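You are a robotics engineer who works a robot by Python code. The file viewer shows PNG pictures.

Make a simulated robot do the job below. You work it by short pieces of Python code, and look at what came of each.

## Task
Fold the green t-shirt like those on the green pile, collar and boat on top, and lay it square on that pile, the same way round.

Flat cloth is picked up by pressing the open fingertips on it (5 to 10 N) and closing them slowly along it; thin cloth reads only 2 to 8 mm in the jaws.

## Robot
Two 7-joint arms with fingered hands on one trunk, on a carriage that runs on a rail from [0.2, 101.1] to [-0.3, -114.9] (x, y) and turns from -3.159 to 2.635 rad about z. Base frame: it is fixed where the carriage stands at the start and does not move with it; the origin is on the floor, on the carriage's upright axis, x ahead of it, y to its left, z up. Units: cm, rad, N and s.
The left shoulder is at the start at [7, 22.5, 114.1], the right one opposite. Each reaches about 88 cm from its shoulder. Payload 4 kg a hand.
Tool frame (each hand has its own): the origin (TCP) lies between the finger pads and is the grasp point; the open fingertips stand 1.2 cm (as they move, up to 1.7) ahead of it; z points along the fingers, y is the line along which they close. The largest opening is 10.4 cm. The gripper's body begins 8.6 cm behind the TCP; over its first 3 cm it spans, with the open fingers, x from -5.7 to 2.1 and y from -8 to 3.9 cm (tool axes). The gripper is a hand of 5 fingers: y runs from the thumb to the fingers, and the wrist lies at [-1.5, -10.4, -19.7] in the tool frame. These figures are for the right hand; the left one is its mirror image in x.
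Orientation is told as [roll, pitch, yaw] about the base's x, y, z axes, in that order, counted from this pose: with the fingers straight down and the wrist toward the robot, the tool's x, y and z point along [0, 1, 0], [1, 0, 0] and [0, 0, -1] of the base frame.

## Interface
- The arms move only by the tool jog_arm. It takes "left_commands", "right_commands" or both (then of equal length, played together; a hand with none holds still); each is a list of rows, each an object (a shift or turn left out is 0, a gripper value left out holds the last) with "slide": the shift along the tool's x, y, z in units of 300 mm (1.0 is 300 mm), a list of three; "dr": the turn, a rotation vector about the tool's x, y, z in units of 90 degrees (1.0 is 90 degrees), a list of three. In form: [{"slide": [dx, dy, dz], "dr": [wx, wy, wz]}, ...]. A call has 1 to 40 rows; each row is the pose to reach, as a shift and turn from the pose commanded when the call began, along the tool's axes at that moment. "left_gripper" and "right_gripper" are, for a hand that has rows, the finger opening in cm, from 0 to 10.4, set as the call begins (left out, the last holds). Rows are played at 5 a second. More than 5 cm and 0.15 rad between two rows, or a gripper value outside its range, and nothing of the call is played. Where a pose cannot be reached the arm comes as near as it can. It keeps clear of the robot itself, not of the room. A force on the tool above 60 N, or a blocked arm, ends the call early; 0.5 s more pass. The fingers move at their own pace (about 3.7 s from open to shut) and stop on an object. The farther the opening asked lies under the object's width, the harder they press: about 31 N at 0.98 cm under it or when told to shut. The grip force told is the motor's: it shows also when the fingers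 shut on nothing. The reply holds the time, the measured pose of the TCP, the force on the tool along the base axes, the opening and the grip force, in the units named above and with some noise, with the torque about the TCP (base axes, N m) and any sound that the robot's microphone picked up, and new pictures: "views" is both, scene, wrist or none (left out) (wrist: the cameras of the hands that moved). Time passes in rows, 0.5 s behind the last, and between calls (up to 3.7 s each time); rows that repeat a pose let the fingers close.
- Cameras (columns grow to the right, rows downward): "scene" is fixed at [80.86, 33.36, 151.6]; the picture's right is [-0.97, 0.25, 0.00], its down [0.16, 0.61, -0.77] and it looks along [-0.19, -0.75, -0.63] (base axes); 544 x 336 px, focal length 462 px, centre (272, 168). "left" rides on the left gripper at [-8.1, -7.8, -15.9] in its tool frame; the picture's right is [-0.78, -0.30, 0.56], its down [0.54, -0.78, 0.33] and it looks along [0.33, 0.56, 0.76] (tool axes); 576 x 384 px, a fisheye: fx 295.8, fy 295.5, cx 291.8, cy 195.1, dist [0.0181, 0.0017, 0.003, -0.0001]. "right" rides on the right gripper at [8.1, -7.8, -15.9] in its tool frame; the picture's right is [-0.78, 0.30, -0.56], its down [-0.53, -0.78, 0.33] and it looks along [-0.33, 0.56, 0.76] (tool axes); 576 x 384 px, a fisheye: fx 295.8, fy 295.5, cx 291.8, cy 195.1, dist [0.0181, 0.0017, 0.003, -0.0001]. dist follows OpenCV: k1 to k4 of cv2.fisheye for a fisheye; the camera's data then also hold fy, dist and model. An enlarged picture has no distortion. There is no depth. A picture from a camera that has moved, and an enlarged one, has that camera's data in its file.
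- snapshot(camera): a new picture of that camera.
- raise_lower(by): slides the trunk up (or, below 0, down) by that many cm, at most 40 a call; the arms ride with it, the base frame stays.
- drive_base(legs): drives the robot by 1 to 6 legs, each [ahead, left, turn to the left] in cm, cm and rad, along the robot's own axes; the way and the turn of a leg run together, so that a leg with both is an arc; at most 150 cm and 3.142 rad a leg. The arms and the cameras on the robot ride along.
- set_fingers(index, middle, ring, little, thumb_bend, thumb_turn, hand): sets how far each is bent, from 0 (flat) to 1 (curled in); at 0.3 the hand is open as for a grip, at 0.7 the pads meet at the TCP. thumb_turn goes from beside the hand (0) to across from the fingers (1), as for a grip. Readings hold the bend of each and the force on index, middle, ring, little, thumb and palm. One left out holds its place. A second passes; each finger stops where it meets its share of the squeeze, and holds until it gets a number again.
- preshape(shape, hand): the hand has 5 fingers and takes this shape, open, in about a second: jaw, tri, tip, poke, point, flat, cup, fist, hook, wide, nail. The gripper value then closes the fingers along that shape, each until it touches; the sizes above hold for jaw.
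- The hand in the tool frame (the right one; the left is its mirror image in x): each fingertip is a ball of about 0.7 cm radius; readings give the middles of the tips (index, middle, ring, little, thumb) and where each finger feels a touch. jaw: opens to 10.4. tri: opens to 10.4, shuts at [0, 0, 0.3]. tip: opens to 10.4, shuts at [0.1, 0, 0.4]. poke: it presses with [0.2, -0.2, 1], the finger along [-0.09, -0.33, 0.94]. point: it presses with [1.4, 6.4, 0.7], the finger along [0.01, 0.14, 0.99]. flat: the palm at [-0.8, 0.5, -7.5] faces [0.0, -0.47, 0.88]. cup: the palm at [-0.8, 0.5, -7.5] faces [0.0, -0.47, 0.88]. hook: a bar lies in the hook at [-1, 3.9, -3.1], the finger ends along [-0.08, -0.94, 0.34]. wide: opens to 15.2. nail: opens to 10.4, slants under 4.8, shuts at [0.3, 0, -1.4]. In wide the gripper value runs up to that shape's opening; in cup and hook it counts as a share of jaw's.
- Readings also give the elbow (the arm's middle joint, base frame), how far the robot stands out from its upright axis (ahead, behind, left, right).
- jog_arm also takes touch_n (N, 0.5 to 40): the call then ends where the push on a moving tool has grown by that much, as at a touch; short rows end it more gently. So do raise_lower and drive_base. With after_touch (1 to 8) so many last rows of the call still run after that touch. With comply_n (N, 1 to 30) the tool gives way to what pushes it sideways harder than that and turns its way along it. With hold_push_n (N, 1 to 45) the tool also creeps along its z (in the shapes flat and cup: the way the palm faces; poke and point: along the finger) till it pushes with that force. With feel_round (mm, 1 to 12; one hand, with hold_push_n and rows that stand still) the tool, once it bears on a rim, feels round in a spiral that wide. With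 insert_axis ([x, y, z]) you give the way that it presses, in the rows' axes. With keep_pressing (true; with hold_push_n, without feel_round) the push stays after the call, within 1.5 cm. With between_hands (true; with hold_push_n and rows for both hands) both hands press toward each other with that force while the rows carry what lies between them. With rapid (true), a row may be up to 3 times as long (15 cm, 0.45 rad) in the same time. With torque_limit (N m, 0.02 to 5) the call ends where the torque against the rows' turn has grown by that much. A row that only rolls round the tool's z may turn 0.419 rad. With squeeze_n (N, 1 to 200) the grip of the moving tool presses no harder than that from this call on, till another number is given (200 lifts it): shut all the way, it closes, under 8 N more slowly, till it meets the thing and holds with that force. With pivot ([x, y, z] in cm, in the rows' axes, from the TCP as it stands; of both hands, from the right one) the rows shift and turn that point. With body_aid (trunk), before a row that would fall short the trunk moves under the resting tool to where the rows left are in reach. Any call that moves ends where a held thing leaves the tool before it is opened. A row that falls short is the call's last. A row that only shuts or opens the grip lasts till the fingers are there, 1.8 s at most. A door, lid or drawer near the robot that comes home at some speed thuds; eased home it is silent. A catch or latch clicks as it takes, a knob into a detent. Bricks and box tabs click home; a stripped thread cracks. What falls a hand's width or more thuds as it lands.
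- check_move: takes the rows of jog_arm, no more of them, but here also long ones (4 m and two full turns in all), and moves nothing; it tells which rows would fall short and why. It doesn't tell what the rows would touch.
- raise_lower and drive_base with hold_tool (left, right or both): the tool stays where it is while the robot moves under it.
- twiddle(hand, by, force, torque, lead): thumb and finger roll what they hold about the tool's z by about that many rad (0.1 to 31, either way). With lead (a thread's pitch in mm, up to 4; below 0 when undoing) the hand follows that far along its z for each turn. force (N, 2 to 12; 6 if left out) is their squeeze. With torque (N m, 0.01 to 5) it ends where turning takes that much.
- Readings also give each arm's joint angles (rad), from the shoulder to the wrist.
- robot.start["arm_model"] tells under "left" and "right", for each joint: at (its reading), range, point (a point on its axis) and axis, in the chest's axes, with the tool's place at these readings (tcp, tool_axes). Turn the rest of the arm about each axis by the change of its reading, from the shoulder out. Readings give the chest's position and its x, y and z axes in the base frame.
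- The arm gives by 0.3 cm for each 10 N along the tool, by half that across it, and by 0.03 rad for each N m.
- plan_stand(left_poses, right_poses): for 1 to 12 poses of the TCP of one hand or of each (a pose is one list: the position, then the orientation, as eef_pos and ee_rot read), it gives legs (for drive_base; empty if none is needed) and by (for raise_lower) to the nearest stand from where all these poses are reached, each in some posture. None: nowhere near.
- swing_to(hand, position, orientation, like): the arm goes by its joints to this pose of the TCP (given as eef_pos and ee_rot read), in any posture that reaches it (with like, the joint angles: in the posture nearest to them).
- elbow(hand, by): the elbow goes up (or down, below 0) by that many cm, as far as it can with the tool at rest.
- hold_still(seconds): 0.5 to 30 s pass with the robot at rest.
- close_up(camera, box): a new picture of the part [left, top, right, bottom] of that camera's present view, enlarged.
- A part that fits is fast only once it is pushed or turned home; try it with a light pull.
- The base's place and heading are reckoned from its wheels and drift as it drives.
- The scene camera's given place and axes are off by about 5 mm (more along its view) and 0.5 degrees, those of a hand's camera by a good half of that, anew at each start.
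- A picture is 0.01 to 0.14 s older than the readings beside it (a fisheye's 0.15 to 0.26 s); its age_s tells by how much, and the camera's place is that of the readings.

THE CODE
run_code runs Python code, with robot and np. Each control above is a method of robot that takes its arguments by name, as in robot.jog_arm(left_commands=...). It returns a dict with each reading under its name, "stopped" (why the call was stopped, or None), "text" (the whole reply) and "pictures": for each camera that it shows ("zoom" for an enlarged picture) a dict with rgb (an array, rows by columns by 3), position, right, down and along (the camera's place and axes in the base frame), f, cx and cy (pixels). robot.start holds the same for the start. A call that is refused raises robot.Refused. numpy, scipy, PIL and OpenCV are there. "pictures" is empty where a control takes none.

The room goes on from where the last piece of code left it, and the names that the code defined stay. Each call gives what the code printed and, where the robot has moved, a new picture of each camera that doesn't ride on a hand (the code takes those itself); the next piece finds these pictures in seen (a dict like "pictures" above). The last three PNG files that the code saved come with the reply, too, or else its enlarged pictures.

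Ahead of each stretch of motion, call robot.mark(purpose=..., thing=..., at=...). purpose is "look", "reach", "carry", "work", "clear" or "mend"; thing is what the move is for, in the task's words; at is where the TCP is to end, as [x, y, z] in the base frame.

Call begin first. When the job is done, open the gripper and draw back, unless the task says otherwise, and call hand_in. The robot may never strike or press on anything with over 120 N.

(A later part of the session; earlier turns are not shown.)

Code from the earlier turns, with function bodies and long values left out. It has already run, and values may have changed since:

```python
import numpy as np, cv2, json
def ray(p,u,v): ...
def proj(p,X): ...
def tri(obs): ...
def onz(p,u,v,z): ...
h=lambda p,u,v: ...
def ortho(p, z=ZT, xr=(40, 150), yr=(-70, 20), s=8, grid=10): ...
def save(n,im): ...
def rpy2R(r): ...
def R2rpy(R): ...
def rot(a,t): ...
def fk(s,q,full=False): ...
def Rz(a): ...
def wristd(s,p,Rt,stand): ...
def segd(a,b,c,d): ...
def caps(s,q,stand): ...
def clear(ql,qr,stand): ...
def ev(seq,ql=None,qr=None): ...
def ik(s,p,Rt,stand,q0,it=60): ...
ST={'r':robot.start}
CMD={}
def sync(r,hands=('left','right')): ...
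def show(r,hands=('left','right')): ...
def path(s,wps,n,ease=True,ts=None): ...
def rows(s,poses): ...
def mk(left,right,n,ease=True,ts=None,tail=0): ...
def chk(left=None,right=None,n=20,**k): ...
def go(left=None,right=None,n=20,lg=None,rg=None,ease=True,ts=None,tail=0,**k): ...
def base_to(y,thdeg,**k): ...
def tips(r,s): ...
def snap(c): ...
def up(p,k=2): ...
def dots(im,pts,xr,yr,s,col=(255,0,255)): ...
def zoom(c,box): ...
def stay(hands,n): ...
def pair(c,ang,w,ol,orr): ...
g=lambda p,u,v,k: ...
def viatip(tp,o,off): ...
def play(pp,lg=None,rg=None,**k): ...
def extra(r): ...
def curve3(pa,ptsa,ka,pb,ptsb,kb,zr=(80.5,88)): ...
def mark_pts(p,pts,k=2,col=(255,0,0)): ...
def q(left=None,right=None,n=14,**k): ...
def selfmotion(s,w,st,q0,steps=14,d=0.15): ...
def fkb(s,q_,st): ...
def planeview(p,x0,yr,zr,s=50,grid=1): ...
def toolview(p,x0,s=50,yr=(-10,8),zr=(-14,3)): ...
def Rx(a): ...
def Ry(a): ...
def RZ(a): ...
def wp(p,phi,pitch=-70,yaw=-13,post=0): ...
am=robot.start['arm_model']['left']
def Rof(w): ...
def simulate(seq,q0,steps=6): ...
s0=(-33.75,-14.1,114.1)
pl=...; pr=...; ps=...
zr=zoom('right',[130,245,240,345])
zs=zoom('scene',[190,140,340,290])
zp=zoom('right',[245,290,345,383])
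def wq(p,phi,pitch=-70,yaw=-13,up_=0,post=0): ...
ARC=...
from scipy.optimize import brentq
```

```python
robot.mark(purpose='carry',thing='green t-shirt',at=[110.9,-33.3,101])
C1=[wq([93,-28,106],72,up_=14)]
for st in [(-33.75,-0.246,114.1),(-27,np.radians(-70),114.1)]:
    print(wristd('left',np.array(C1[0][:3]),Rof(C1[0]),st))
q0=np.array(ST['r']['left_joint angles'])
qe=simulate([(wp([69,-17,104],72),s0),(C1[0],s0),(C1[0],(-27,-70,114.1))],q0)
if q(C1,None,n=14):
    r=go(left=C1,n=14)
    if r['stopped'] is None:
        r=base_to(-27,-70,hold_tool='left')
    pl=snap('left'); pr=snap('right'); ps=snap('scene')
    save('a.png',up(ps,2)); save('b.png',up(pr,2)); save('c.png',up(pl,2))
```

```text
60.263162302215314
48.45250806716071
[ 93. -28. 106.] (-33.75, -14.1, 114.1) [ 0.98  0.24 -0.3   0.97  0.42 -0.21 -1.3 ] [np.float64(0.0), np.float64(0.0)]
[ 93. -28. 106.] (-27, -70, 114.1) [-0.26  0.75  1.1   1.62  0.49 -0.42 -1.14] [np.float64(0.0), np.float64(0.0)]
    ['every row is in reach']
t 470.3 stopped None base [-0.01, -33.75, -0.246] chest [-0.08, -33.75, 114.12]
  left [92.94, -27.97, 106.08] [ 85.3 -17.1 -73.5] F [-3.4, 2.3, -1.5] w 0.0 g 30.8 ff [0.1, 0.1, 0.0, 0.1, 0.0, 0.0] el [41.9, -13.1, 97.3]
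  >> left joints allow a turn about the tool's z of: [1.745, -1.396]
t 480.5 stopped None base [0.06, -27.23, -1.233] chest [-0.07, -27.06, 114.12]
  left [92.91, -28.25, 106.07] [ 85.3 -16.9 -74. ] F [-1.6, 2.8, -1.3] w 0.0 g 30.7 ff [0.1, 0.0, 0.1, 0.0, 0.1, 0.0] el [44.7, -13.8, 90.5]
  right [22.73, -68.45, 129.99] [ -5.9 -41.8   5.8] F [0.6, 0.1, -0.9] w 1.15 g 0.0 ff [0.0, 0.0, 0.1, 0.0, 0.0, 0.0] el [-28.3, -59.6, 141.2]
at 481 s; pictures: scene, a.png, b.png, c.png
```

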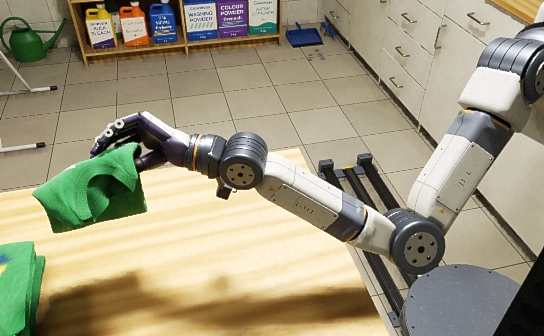

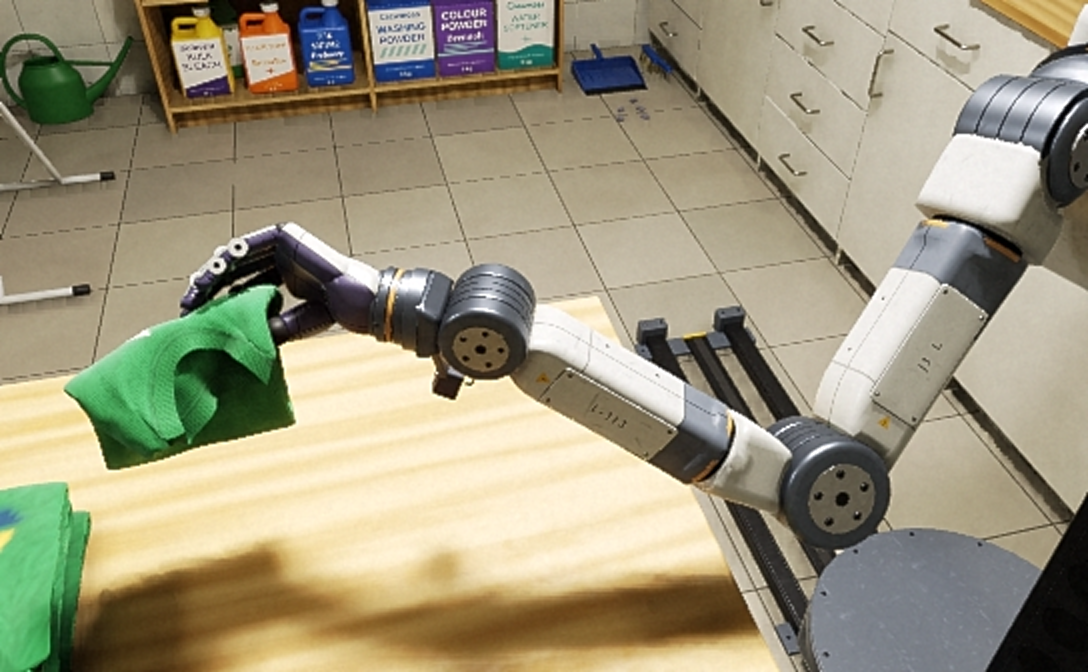

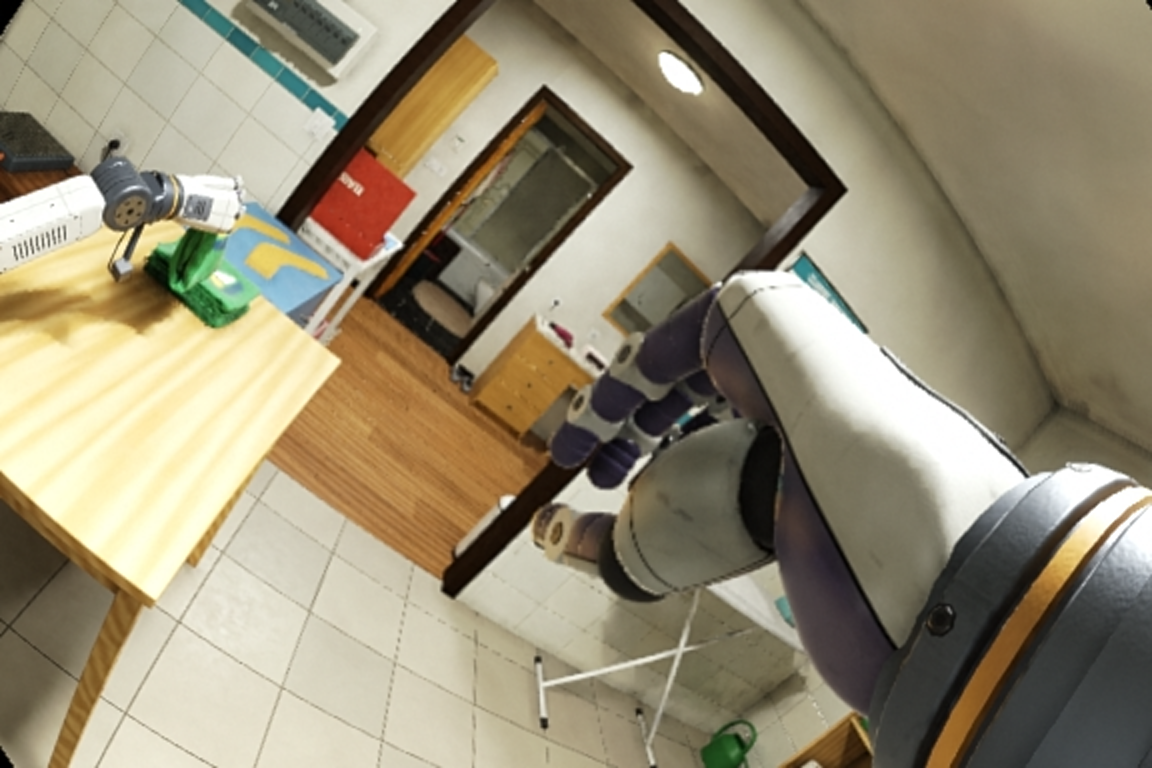

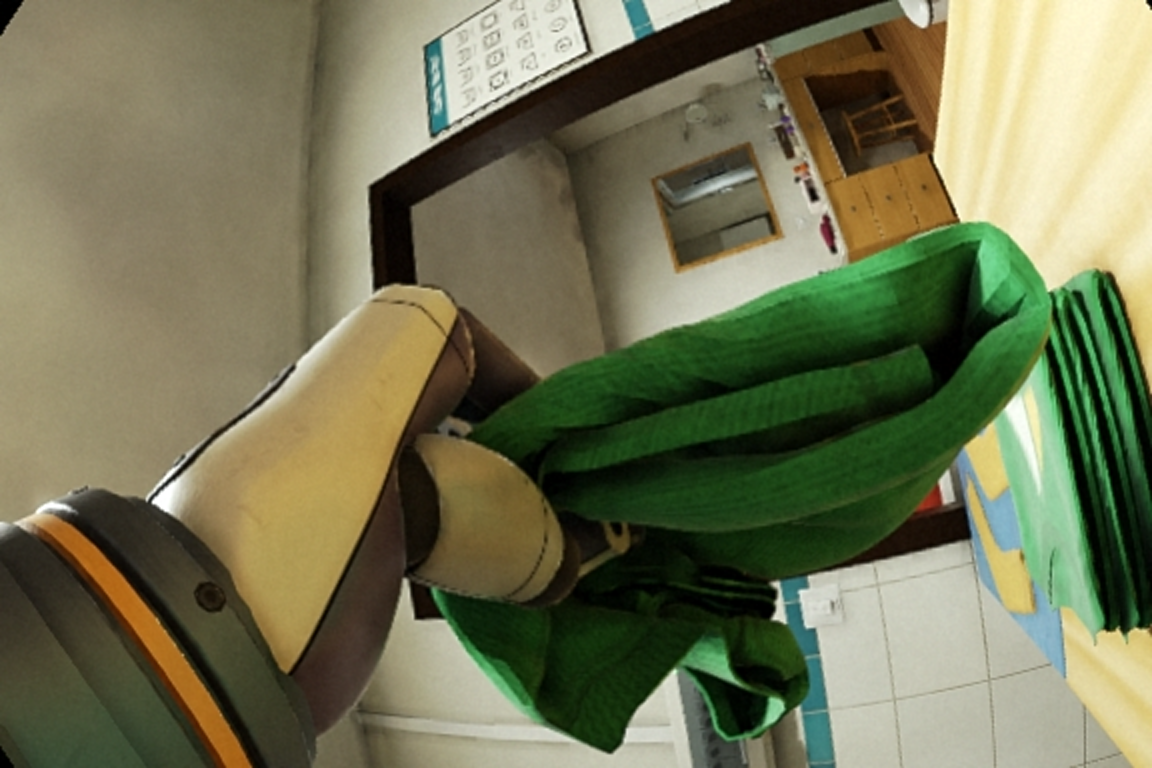

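```python
zr=zoom('right',[60,85,140,165]); zs=zoom('scene',[15,120,195,240])
save('a.png',zr['rgb']); save('b.png',zs['rgb'])
print(tri([g(ps,295,424,2),g(pl,1048,305,2)]))
print(zr['rgb'].shape,zs['rgb'].shape)
```

```text
(array([ 88.08, -29.57,  92.78]), [0.01, 0.01])
(576, 576, 3) (336, 544, 3)
at 482 s; pictures: a.png, b.png
```

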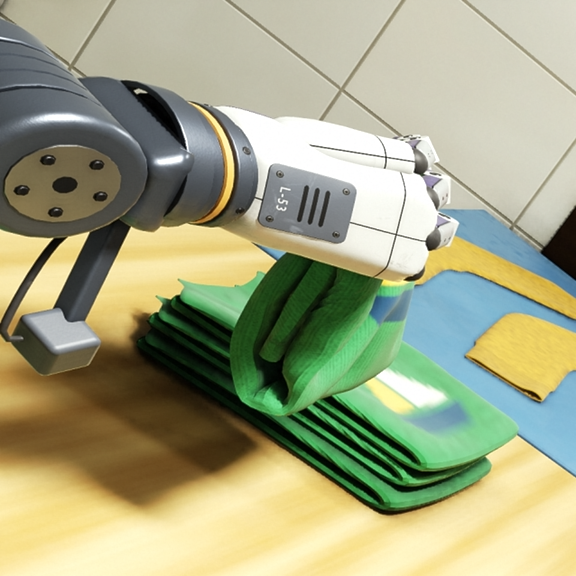

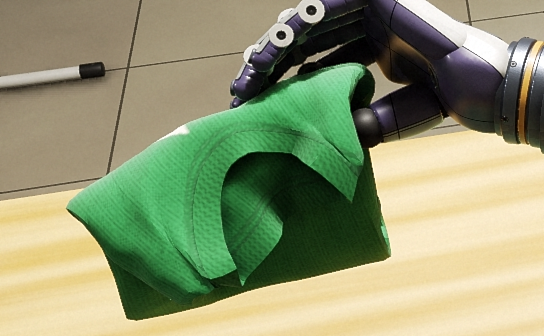

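```python
P=CMD['left'][0]
for nm,ob in [('near',[g(zs,389,255,1),g(zr,245,398,1),g(pl,1048,305,2)]),('far',[g(zs,130,318,1),g(zr,383,372,1)]),('ncollar',[g(zs,354,203,1),g(pl,612,752,2)]),('fcollar',[g(zs,243,285,1),g(pl,722,738,2)]),('fcollar2',[g(zs,205,277,1),g(pl,760,735,2)])]:
    t=tri(ob); print(nm,t,np.round(t[0]-P,1))
```

```text
near (array([ 88.03, -29.36,  93.13]), [0.08, 0.33, 0.37]) [ -4.9  -1.1 -12.9]
far (array([104.11, -28.82,  92.57]), [0.39, 0.39]) [ 11.2  -0.6 -13.5]
ncollar (array([ 88.33, -21.47, 104.69]), [0.02, 0.02]) [-4.6  6.8 -1.4]
fcollar (array([ 94.35, -18.76, 103.39]), [0.51, 0.51]) [ 1.4  9.5 -2.7]
fcollar2 (array([ 96.07, -18.67, 103.19]), [0.43, 0.43]) [ 3.2  9.6 -2.9]
at 482 s; pictures: none, as the robot has not moved
```

```python
robot.mark(purpose='carry',thing='green t-shirt',at=[110.9,-26,101])
r=robot.elbow(hand='left',by=19); keep=CMD['left']; sync(r); show(r,['left']); print(r['left_joint angles'])
r=base_to(-19,-70.6)
RH=Rof(wq([0,0,0],72,up_=14))
def wr(p,dx=0,dy=0,dz=0):
    Rm=RZ(dz)@Ry(dy)@Rx(-dx)@RH
    return [float(v) for v in p]+[float(v) for v in np.degrees(R2rpy(Rm))]
E1=[wr([108.5,-26,104])]
print(wristd('left',np.array(E1[0][:3]),Rof(E1[0]),(-19,np.radians(-70.6),114.1)))
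if q(E1,None,n=12):
    r=go(left=E1,n=12); print(r['left_joint angles'])
    pl=snap('left'); pr=snap('right'); ps=snap('scene')
    save('a.png',up(ps,2)); save('b.png',up(pr,2)); save('c.png',up(pl,2))
```

```text
t 485.4 stopped None base [0.06, -27.23, -1.233] chest [-0.1, -27.05, 114.05]
  left [92.92, -28.24, 106.07] [ 85.5 -16.9 -74.2] F [-1.6, 2.8, -1.5] w 0.0 g 31.4 ff [0.1, 0.0, 0.0, 0.0, 0.0, 0.0] el [50.1, -46.9, 109.9]
[1.438, 0.501, 1.758, 1.618, 0.278, -1.292, -3.014]
t 487.3 stopped None base [-0.14, -18.84, -1.228] chest [-0.03, -18.82, 114.05]
  left [92.99, -20.02, 106.06] [ 85.4 -16.9 -74.1] F [-1.5, 2.9, -0.9] w 0.0 g 31.1 ff [0.1, 0.0, 0.0, 0.0, 0.1, 0.1] el [50.1, -38.6, 109.8]
  right [22.76, -60.23, 129.96] [ -5.8 -41.8   5.8] F [0.8, 0.2, -0.7] w 1.15 g 0.1 ff [0.0, 0.1, 0.1, 0.0, 0.0, 0.0] el [-28.3, -51.3, 141.2]
64.0521745715852
    ['every row is in reach']
t 490.5 stopped None base [-0.14, -18.82, -1.228] chest [-0.02, -18.72, 114.05]
  left [108.49, -25.93, 103.98] [ 85.6 -17.1 -73.5] F [-1.9, 2.8, -1.1] w 0.0 g 31.7 ff [0.0, 0.1, 0.0, 0.1, 0.0, 0.0] el [54.8, -25.0, 102.9]
  >> left joints allow a turn about the tool's z of: [1.222, 0.0]
[0.972, 0.862, 1.293, 0.623, 0.935, -0.518, -2.916]
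at 491 s; pictures: scene, a.png, b.png, c.png
```

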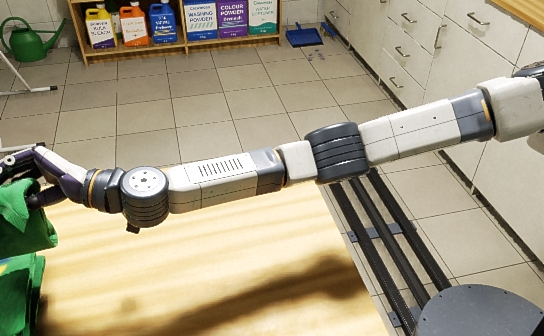

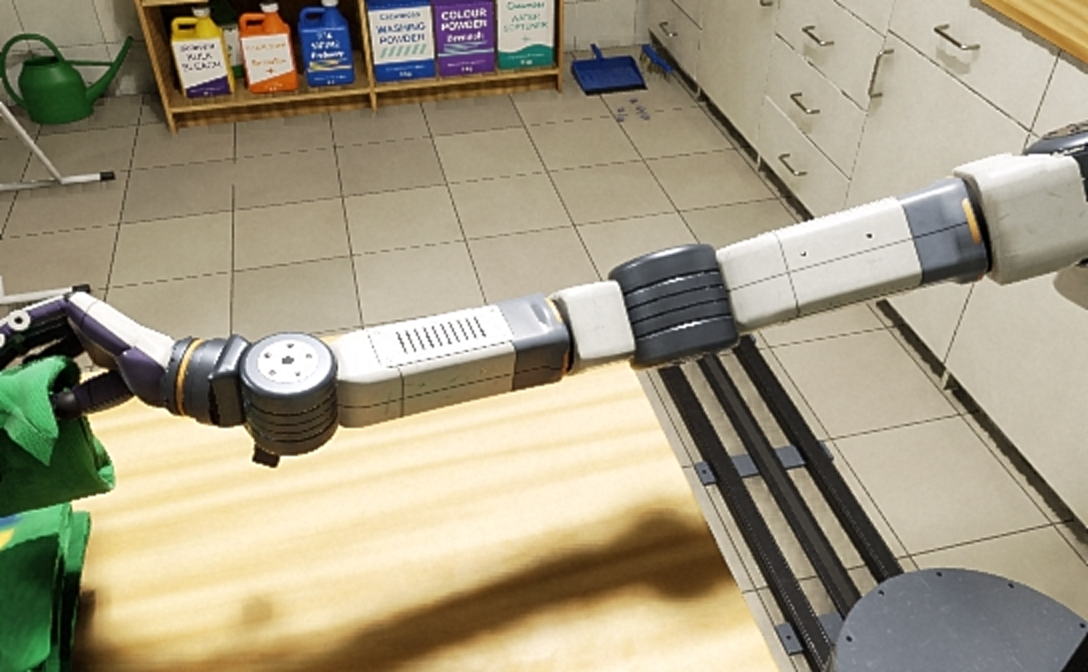

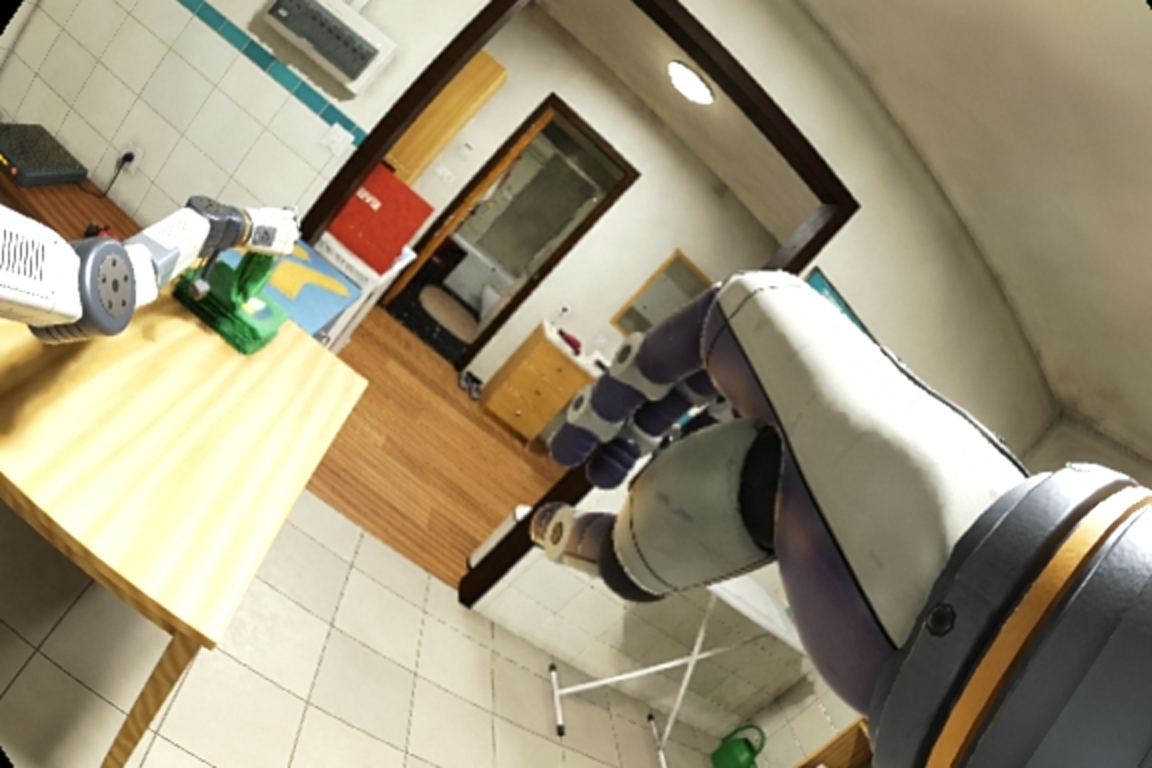

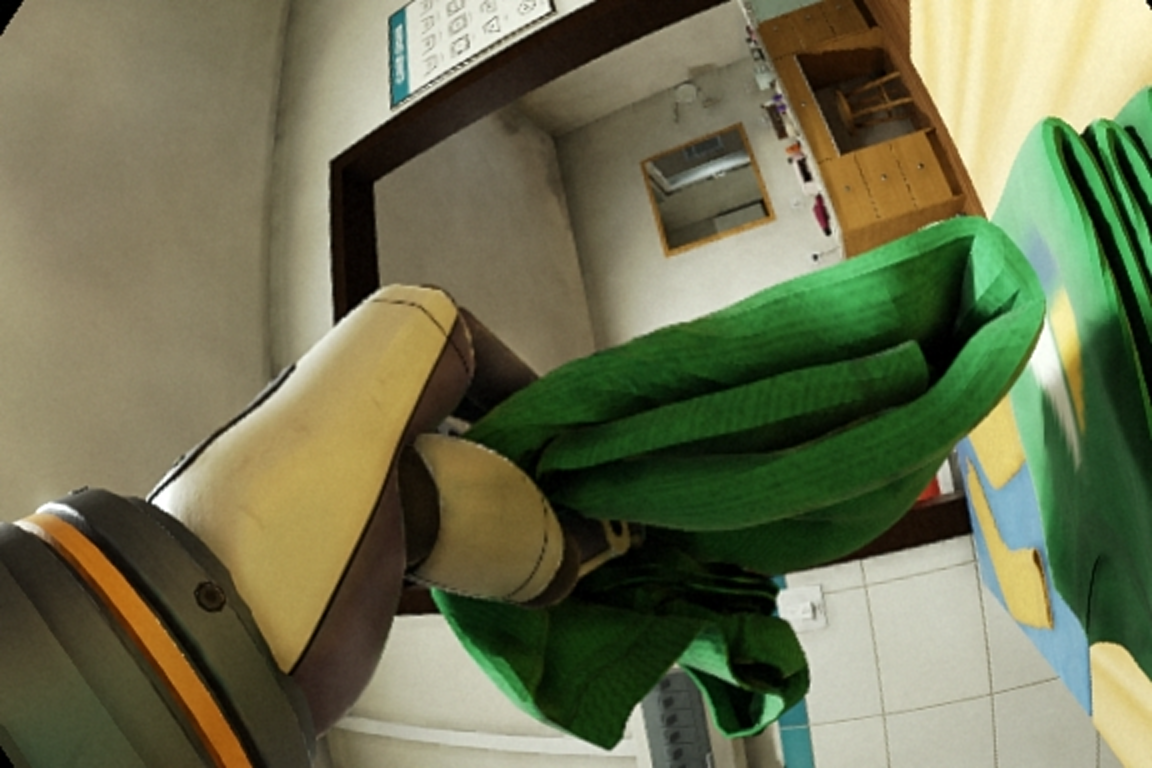

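```python
r=robot.raise_lower(by=-19,hold_tool='both'); sync(r); show(r); print(r['left_joint angles'])
def stand():
    r=ST['r']; b=r['robot x, y, heading']; return (b[1],b[2],r['chest position'][2])
print(stand())
ARC=[((-26,101.5),0,0),((-24.5,99.3),2,0),((-20.5,97.8),12,1),((-16.8,95),22,4),((-15.2,92.5),30,7),((-18,90.5),36,9),((-21.5,89),42,11)]
def xmax(y,z,dx,dy,dz=0,lim=66.0):
    Rm=Rof(wr([0,0,0],dx,dy,dz))
    return brentq(lambda x: wristd('left',np.array([x,y,z]),Rm,stand())-lim,95,120)
for (y,z),dx,dy in ARC:
    Rm=Rof(wr([0,0,0],dx,dy)); x=xmax(y,z,dx,dy)
    print(round(x,2),y,z,'wrist',np.round(Rm@[1.5,-10.4,-19.7]+[x,y,z],1),'cam',np.round(Rm@[-8.1,-7.8,-15.9]+[x,y,z],1),'thumb',np.round(Rm@[0,-1.2,0.35]+[x,y,z],1),'thenar',np.round(Rm@[0,-3,-8]+[x,y,z],1))
```

```text
t 494.8 stopped None base [-0.14, -18.82, -1.228] chest [-0.03, -18.73, 95.09]
  left [108.55, -25.92, 104.11] [ 85.6 -17.1 -73.6] F [-1.6, 2.5, -0.9] w 0.0 g 31.2 ff [0.0, 0.1, 0.1, 0.1, 0.1, 0.0] el [56.6, -25.6, 93.8]
  right [22.74, -60.14, 130.09] [ -5.9 -41.8   5.8] F [1.0, 0.1, -0.6] w 1.15 g 0.0 ff [0.0, 0.0, 0.1, 0.0, 0.0, 0.0] el [-22.0, -42.9, 127.5]
[1.433, 0.951, 0.904, 0.641, 0.363, -0.588, -2.374]
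(-18.82, -1.228, 95.09)
110.95 -26 101.5 wrist [ 89.2 -21.1 101.4] cam [ 93.6 -25.4  92.7] thumb [111.  -24.8 101.1] thenar [102.4 -25.3 101.2]
111.19 -24.5 99.3 wrist [ 89.4 -19.6  99. ] cam [ 93.8 -24.2  90.5] thumb [111.2 -23.3  98.9] thenar [102.7 -23.8  99. ]
111.29 -20.5 97.8 wrist [ 89.5 -15.8  97.1] cam [ 93.8 -21.8  89.4] thumb [111.3 -19.4  97.2] thenar [102.8 -19.9  97.5]
111.18 -16.8 95 wrist [ 89.3 -12.3  94.6] cam [ 93.3 -19.5  87.9] thumb [111.1 -15.8  94.2] thenar [102.7 -16.3  95.1]
111.08 -15.2 92.5 wrist [ 89.1 -11.   92.7] cam [ 92.9 -19.1  86.8] thumb [111.  -14.4  91.6] thenar [102.6 -14.7  93. ]
111.29 -18 90.5 wrist [ 89.3 -14.1  91. ] cam [ 93.  -22.7  85.9] thumb [111.1 -17.3  89.5] thenar [102.8 -17.6  91.2]
111.36 -21.5 89 wrist [ 89.3 -17.9  89.9] cam [ 93.  -26.9  85.5] thumb [111.2 -20.9  87.9] thenar [102.9 -21.2  90. ]
at 495 s; pictures: scene
```

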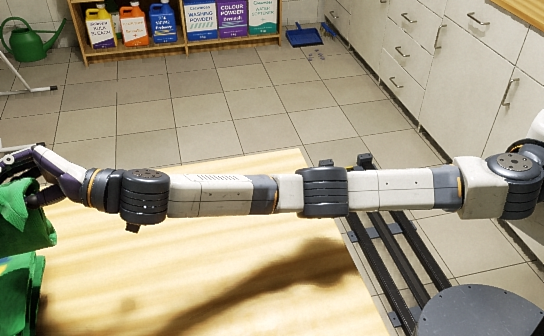

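```python
for lim in [66.1,65.9,65.7,65.4,65.0]:
    W=[wr([xmax(y,z,dx,dy,lim=lim),y,z],dx,dy) for (y,z),dx,dy in ARC]
    print(lim,q(W,None,n=30))
```

```text
['every row is in reach']
66.1 True
    ['every row is in reach']
65.9 True
    ['every row is in reach']
65.7 True
    ['every row is in reach']
65.4 True
    ['every row is in reach']
65.0 True
at 496 s; pictures: scene
```

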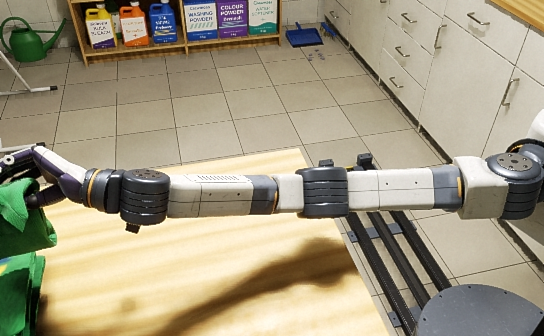

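```python
for lim in [66.3,66.6,67.0,67.5]:
    W=[wr([xmax(y,z,dx,dy,lim=lim),y,z],dx,dy) for (y,z),dx,dy in ARC]
    print(lim,q(W,None,n=30))
print(np.round(np.array(am['point']),2)); print(np.round(np.array(am['axis']),2)); print(am['at'])
```

```text
['every row is in reach']
66.3 True
    ['left hand would fall short: row 5, 6, 7, 8, 9, 10, 11, 12, 13, 14, 15, 16, 17, 18, 19, 20, 21, 22, 23, 24, 25, 26, 27, 28, 29, 30 (row 5: the arm is stretched; short by 1.0 cm and 0.0 rad; no clear posture reaches the last pose from here; with body_aid the robot looks for a place from which the rows are in reach)']
66.6 False
    ['left hand would fall short: row 4, 5, 6, 7, 8, 9, 10, 11, 12, 13, 14, 15, 16, 17, 18, 19, 20, 21, 22, 23, 24, 25, 26, 27, 28, 29, 30 (row 4: the arm is stretched; short by 0.6 cm and 0.0 rad; no clear posture reaches the last pose from here; with body_aid the robot looks for a place from which the rows are in reach)']
67.0 False
    ['left hand would fall short: row 4, 5, 6, 7, 8, 9, 10, 11, 12, 13, 14, 15, 16, 17, 18, 19, 20, 21, 22, 23, 24, 25, 26, 27, 28, 29, 30 (row 4: the arm is stretched; short by 1.0 cm and 0.0 rad; no clear posture reaches the last pose from here; with body_aid the robot looks for a place from which the rows are in reach)']
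67.5 False
[[ 7.   15.5   0.  ]
 [ 7.   22.5   0.  ]
 [14.93 28.33  2.67]
 [34.54 40.29  9.22]
 [38.78 30.83 10.36]
 [43.87  9.7  11.52]
 [47.18  9.71  7.13]]
[[ 0.   -1.    0.  ]
 [-0.32  0.    0.95]
 [-0.78 -0.57 -0.26]
 [ 0.3   0.02 -0.95]
 [-0.23  0.97 -0.05]
 [-0.78 -0.22 -0.59]
 [-0.6  -0.    0.8 ]]
[1.89543, 0.60842, -1.5968, 1.93819, 1.24669, -1.47376, 1.35176]
at 496 s; pictures: scene
```

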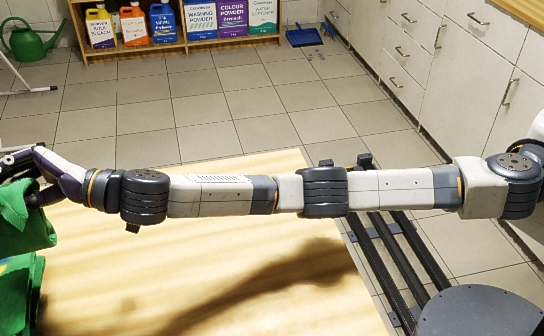

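```python
robot.mark(purpose='carry',thing='green t-shirt',at=[111.2,-21.5,89])
A1=[((-25.5,101.8),0,0),((-24.0,99.3),2,0),((-20.3,98.0),11,1),((-17.0,96.0),19,3)]
W=[wr([xmax(y,z,dx,dy,lim=65.85),y,z],dx,dy) for (y,z),dx,dy in A1]
if q(W,None,n=16):
    r=go(left=W,n=16); print(r['left_joint angles'])
    pl=snap('left'); ps=snap('scene'); zr=zoom('right',[75,110,165,190])
    save('a.png',up(ps,2)); save('b.png',zr['rgb']); save('c.png',up(pl,2))
```

```text
['every row is in reach']
t 499.4 stopped None base [-0.14, -18.82, -1.228] chest [-0.03, -18.73, 95.11]
  left [110.94, -17.03, 95.93] [ 75.5 -33.6 -69. ] F [-1.5, 2.1, -1.2] w 0.0 g 30.9 ff [0.0, 0.0, 0.0, 0.0, 0.0, 0.0] el [57.5, -17.6, 93.3]
  >> left joints allow a turn about the tool's z of: [0.175, -0.524]
[1.342, 1.178, 1.147, 0.319, 0.792, -0.517, -2.615]
at 500 s; pictures: scene, a.png, b.png, c.png
```

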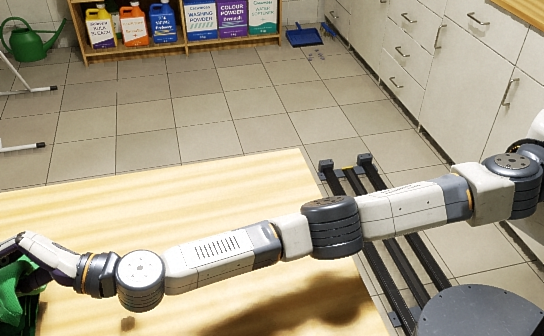

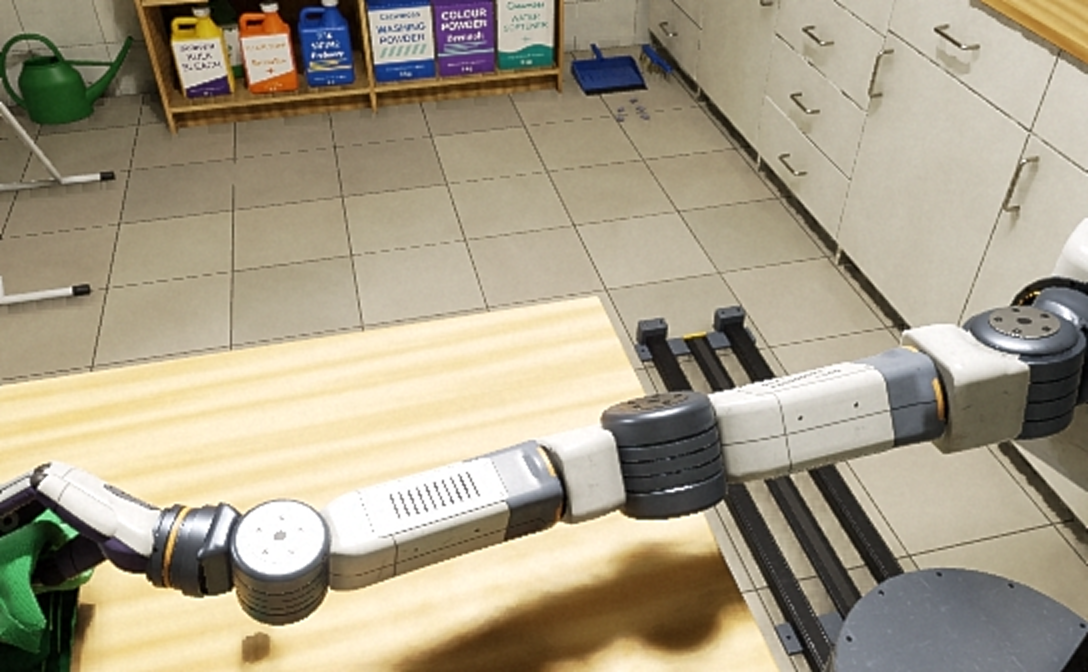

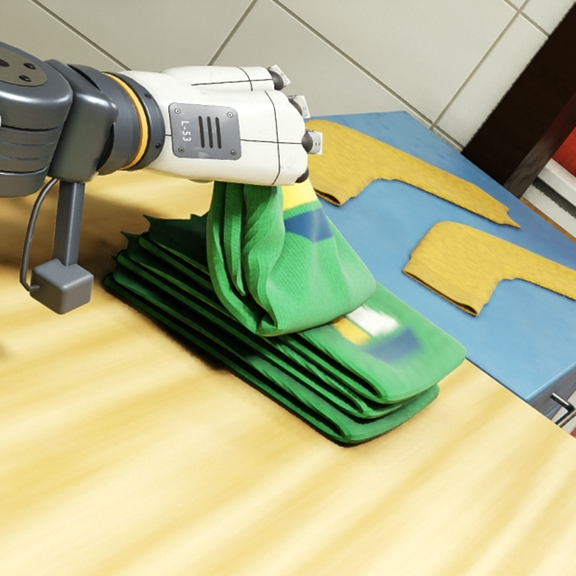

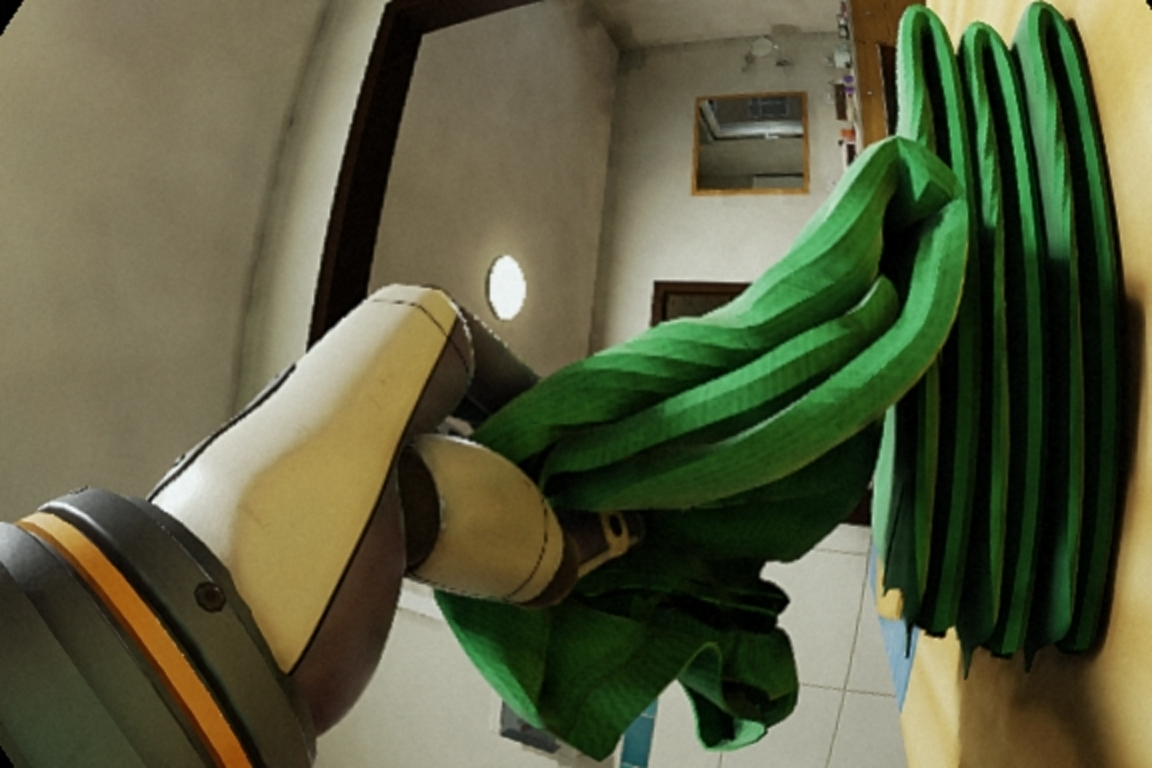

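```python
save('a.png',planeview(pl,107,(-32,-4),(80,100),s=36))
save('b.png',planeview(pl,119,(-32,0),(80,100),s=32))
print(pl['position'])
print(tri([g(pl,930,155,2),g(zr,272,332,1)]))
print(onz(*g(zr,376,285,1),86.3),onz(*g(zr,376,285,1),85.7))
```

```text
[ 93.06 -19.17  88.48]
(array([105.28, -25.52,  86.95]), [0.41, 0.41])
[126.75 -23.99  86.3 ] [128.2  -23.65  85.7 ]
at 500 s; pictures: a.png, b.png
```

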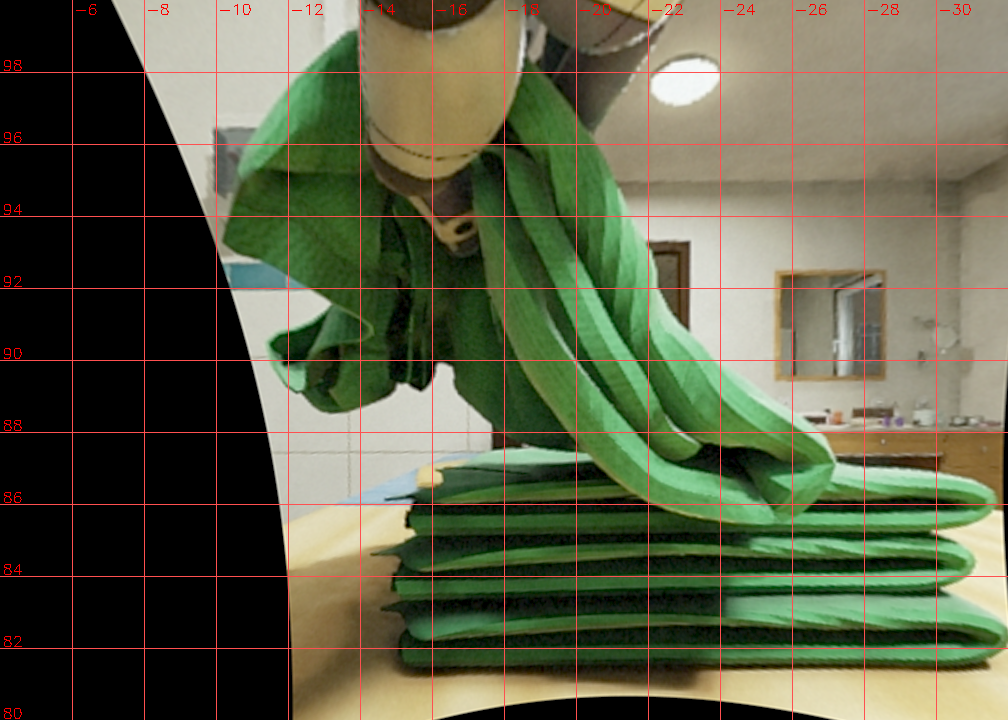

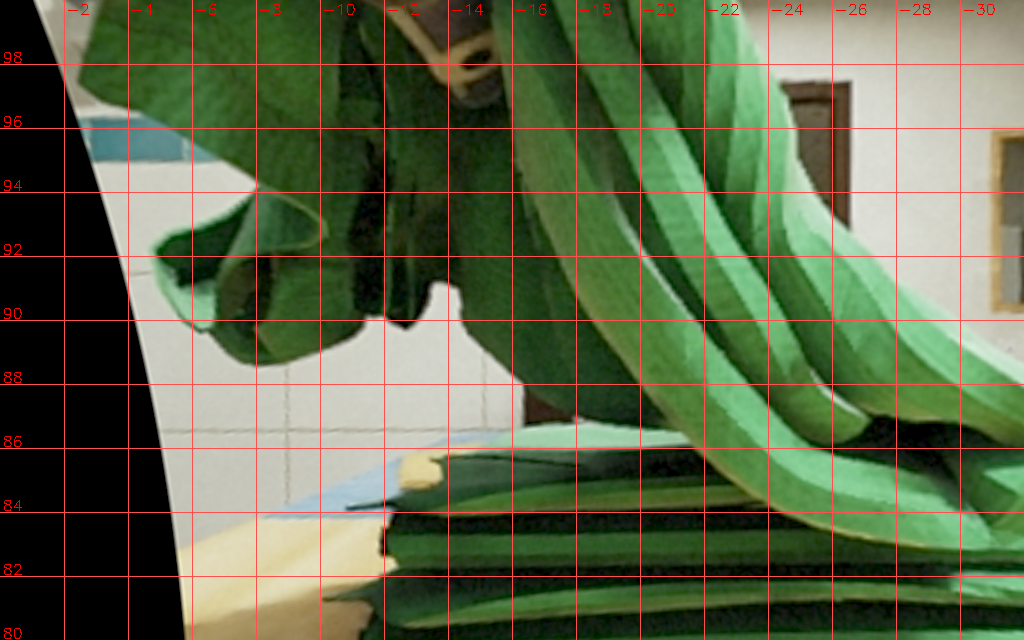

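```python
A2=[((-14.7,93.0),28,6),((-13.7,90.6),39,9),((-14.0,89.0),47,11)]
W=[wr([xmax(y,z,dx,dy,lim=65.85),y,z],dx,dy) for (y,z),dx,dy in A2]
for w in W:
    Rm=Rof(w); print(np.round(w,1),'wrist',np.round(Rm@[1.5,-10.4,-19.7]+w[:3],1),'cam',np.round(Rm@[-8.1,-7.8,-15.9]+w[:3],1))
if q(W,None,n=10):
    r=go(left=W,n=10); print(r['left_joint angles'])
    pl=snap('left'); ps=snap('scene'); zr=zoom('right',[75,110,165,190])
    save('a.png',planeview(pl,107,(-34,-4),(79,97),s=34)); save('b.png',zr['rgb']); save('c.png',up(pl,2)); print(pl['position'])
```

```text
[110.9 -14.7  93.   67.5 -41.  -63.1] wrist [ 88.9 -10.4  92.9] cam [ 92.7 -18.3  86.8]
[110.8 -13.7  90.6  55.8 -48.7 -53.4] wrist [ 88.8 -10.   90.9] cam [ 92.5 -18.8  86.2]
[110.9 -14.   89.   45.1 -53.3 -43.7] wrist [ 88.8 -10.8  89.6] cam [ 92.6 -20.   86. ]
    ['every row is in reach']
t 503.0 stopped None base [-0.14, -18.82, -1.228] chest [-0.05, -18.73, 95.11]
  left [110.75, -13.95, 88.95] [ 45.2 -53.2 -43.8] F [-1.0, 2.5, -0.1] w 0.0 g 30.9 ff [0.0, 0.0, 0.1, 0.1, 0.0, 0.0] el [57.2, -17.1, 90.5]
  >> left joints allow a turn about the tool's z of: [0.175, -0.524]
[1.148, 1.164, 1.461, 0.33, 0.876, -0.435, -2.334]
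[ 92.37 -19.93  86.08]
at 504 s; pictures: scene, a.png, b.png, c.png
```

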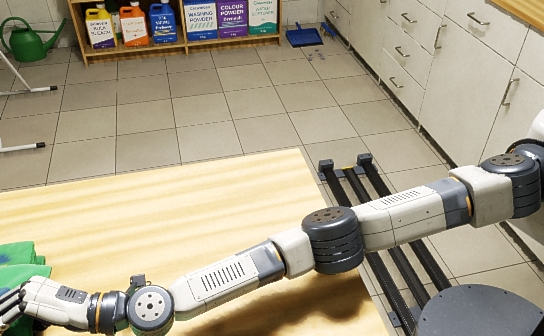

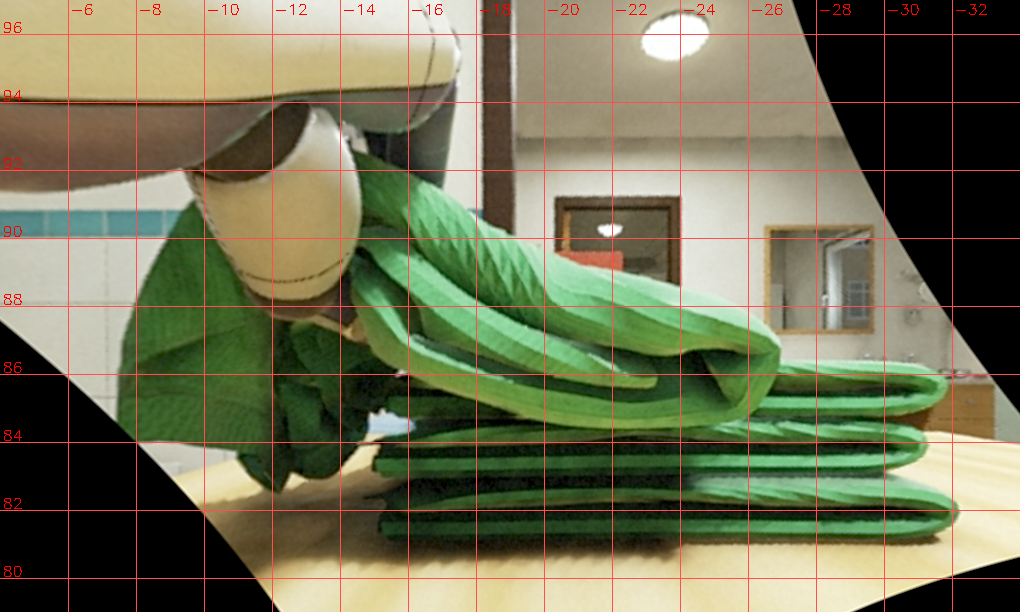

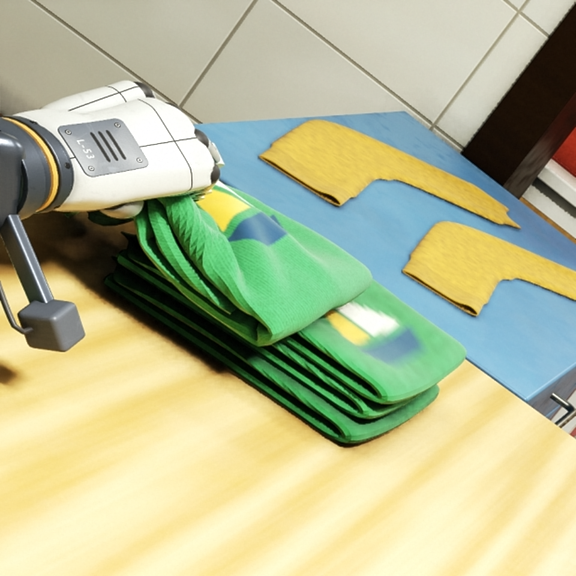

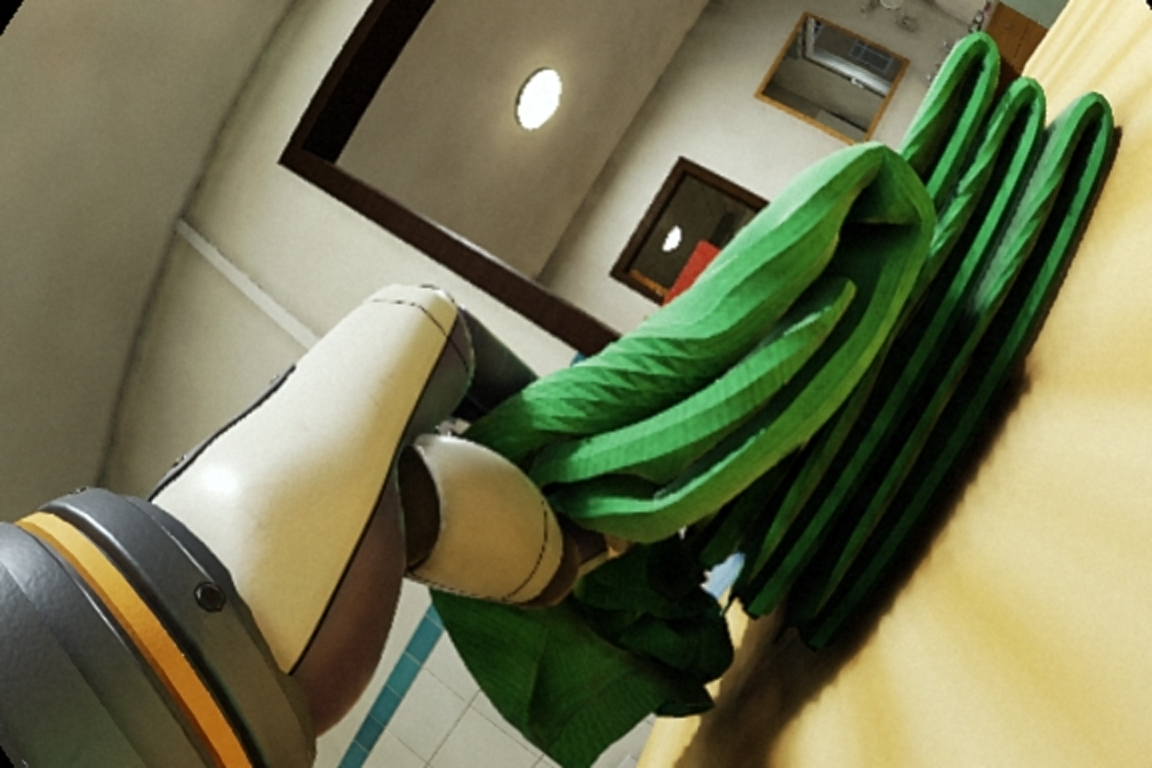

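```python
print(tri([g(pl,910,165,2),g(zr,266,338,1)]), onz(*g(zr,374,280,1),87.5))
A3=[((-18.3,88.8),49,11)]
W=[wr([xmax(y,z,dx,dy,lim=65.95),y,z],dx,dy) for (y,z),dx,dy in A3]
if q(W,None,n=7):
    r=go(left=W,n=7); print(r['left_joint angles'])
    pl=snap('left'); ps=snap('scene'); zr=zoom('right',[75,110,165,190])
    save('a.png',planeview(pl,107,(-36,-6),(79,97),s=34)); save('b.png',zr['rgb']); save('c.png',up(pl,2)); print(pl['position'])
```

```text
(array([105.1 , -25.6 ,  86.35]), [0.49, 0.49]) [124.54 -24.15  87.5 ]
    ['every row is in reach']
t 506.1 stopped None base [-0.14, -18.82, -1.228] chest [-0.05, -18.72, 95.11]
  left [111.2, -18.35, 88.78] [ 42.4 -54.7 -41.2] F [-1.4, 2.7, -0.3] w 0.0 g 31.3 ff [0.0, 0.0, 0.0, 0.0, 0.0, 0.1] el [57.3, -18.9, 90.9]
  >> left joints allow a turn about the tool's z of: [0.175, -0.349]
[1.227, 1.117, 1.45, 0.288, 0.965, -0.361, -2.466]
[ 92.87 -24.53  86.17]
at 507 s; pictures: scene, a.png, b.png, c.png
```

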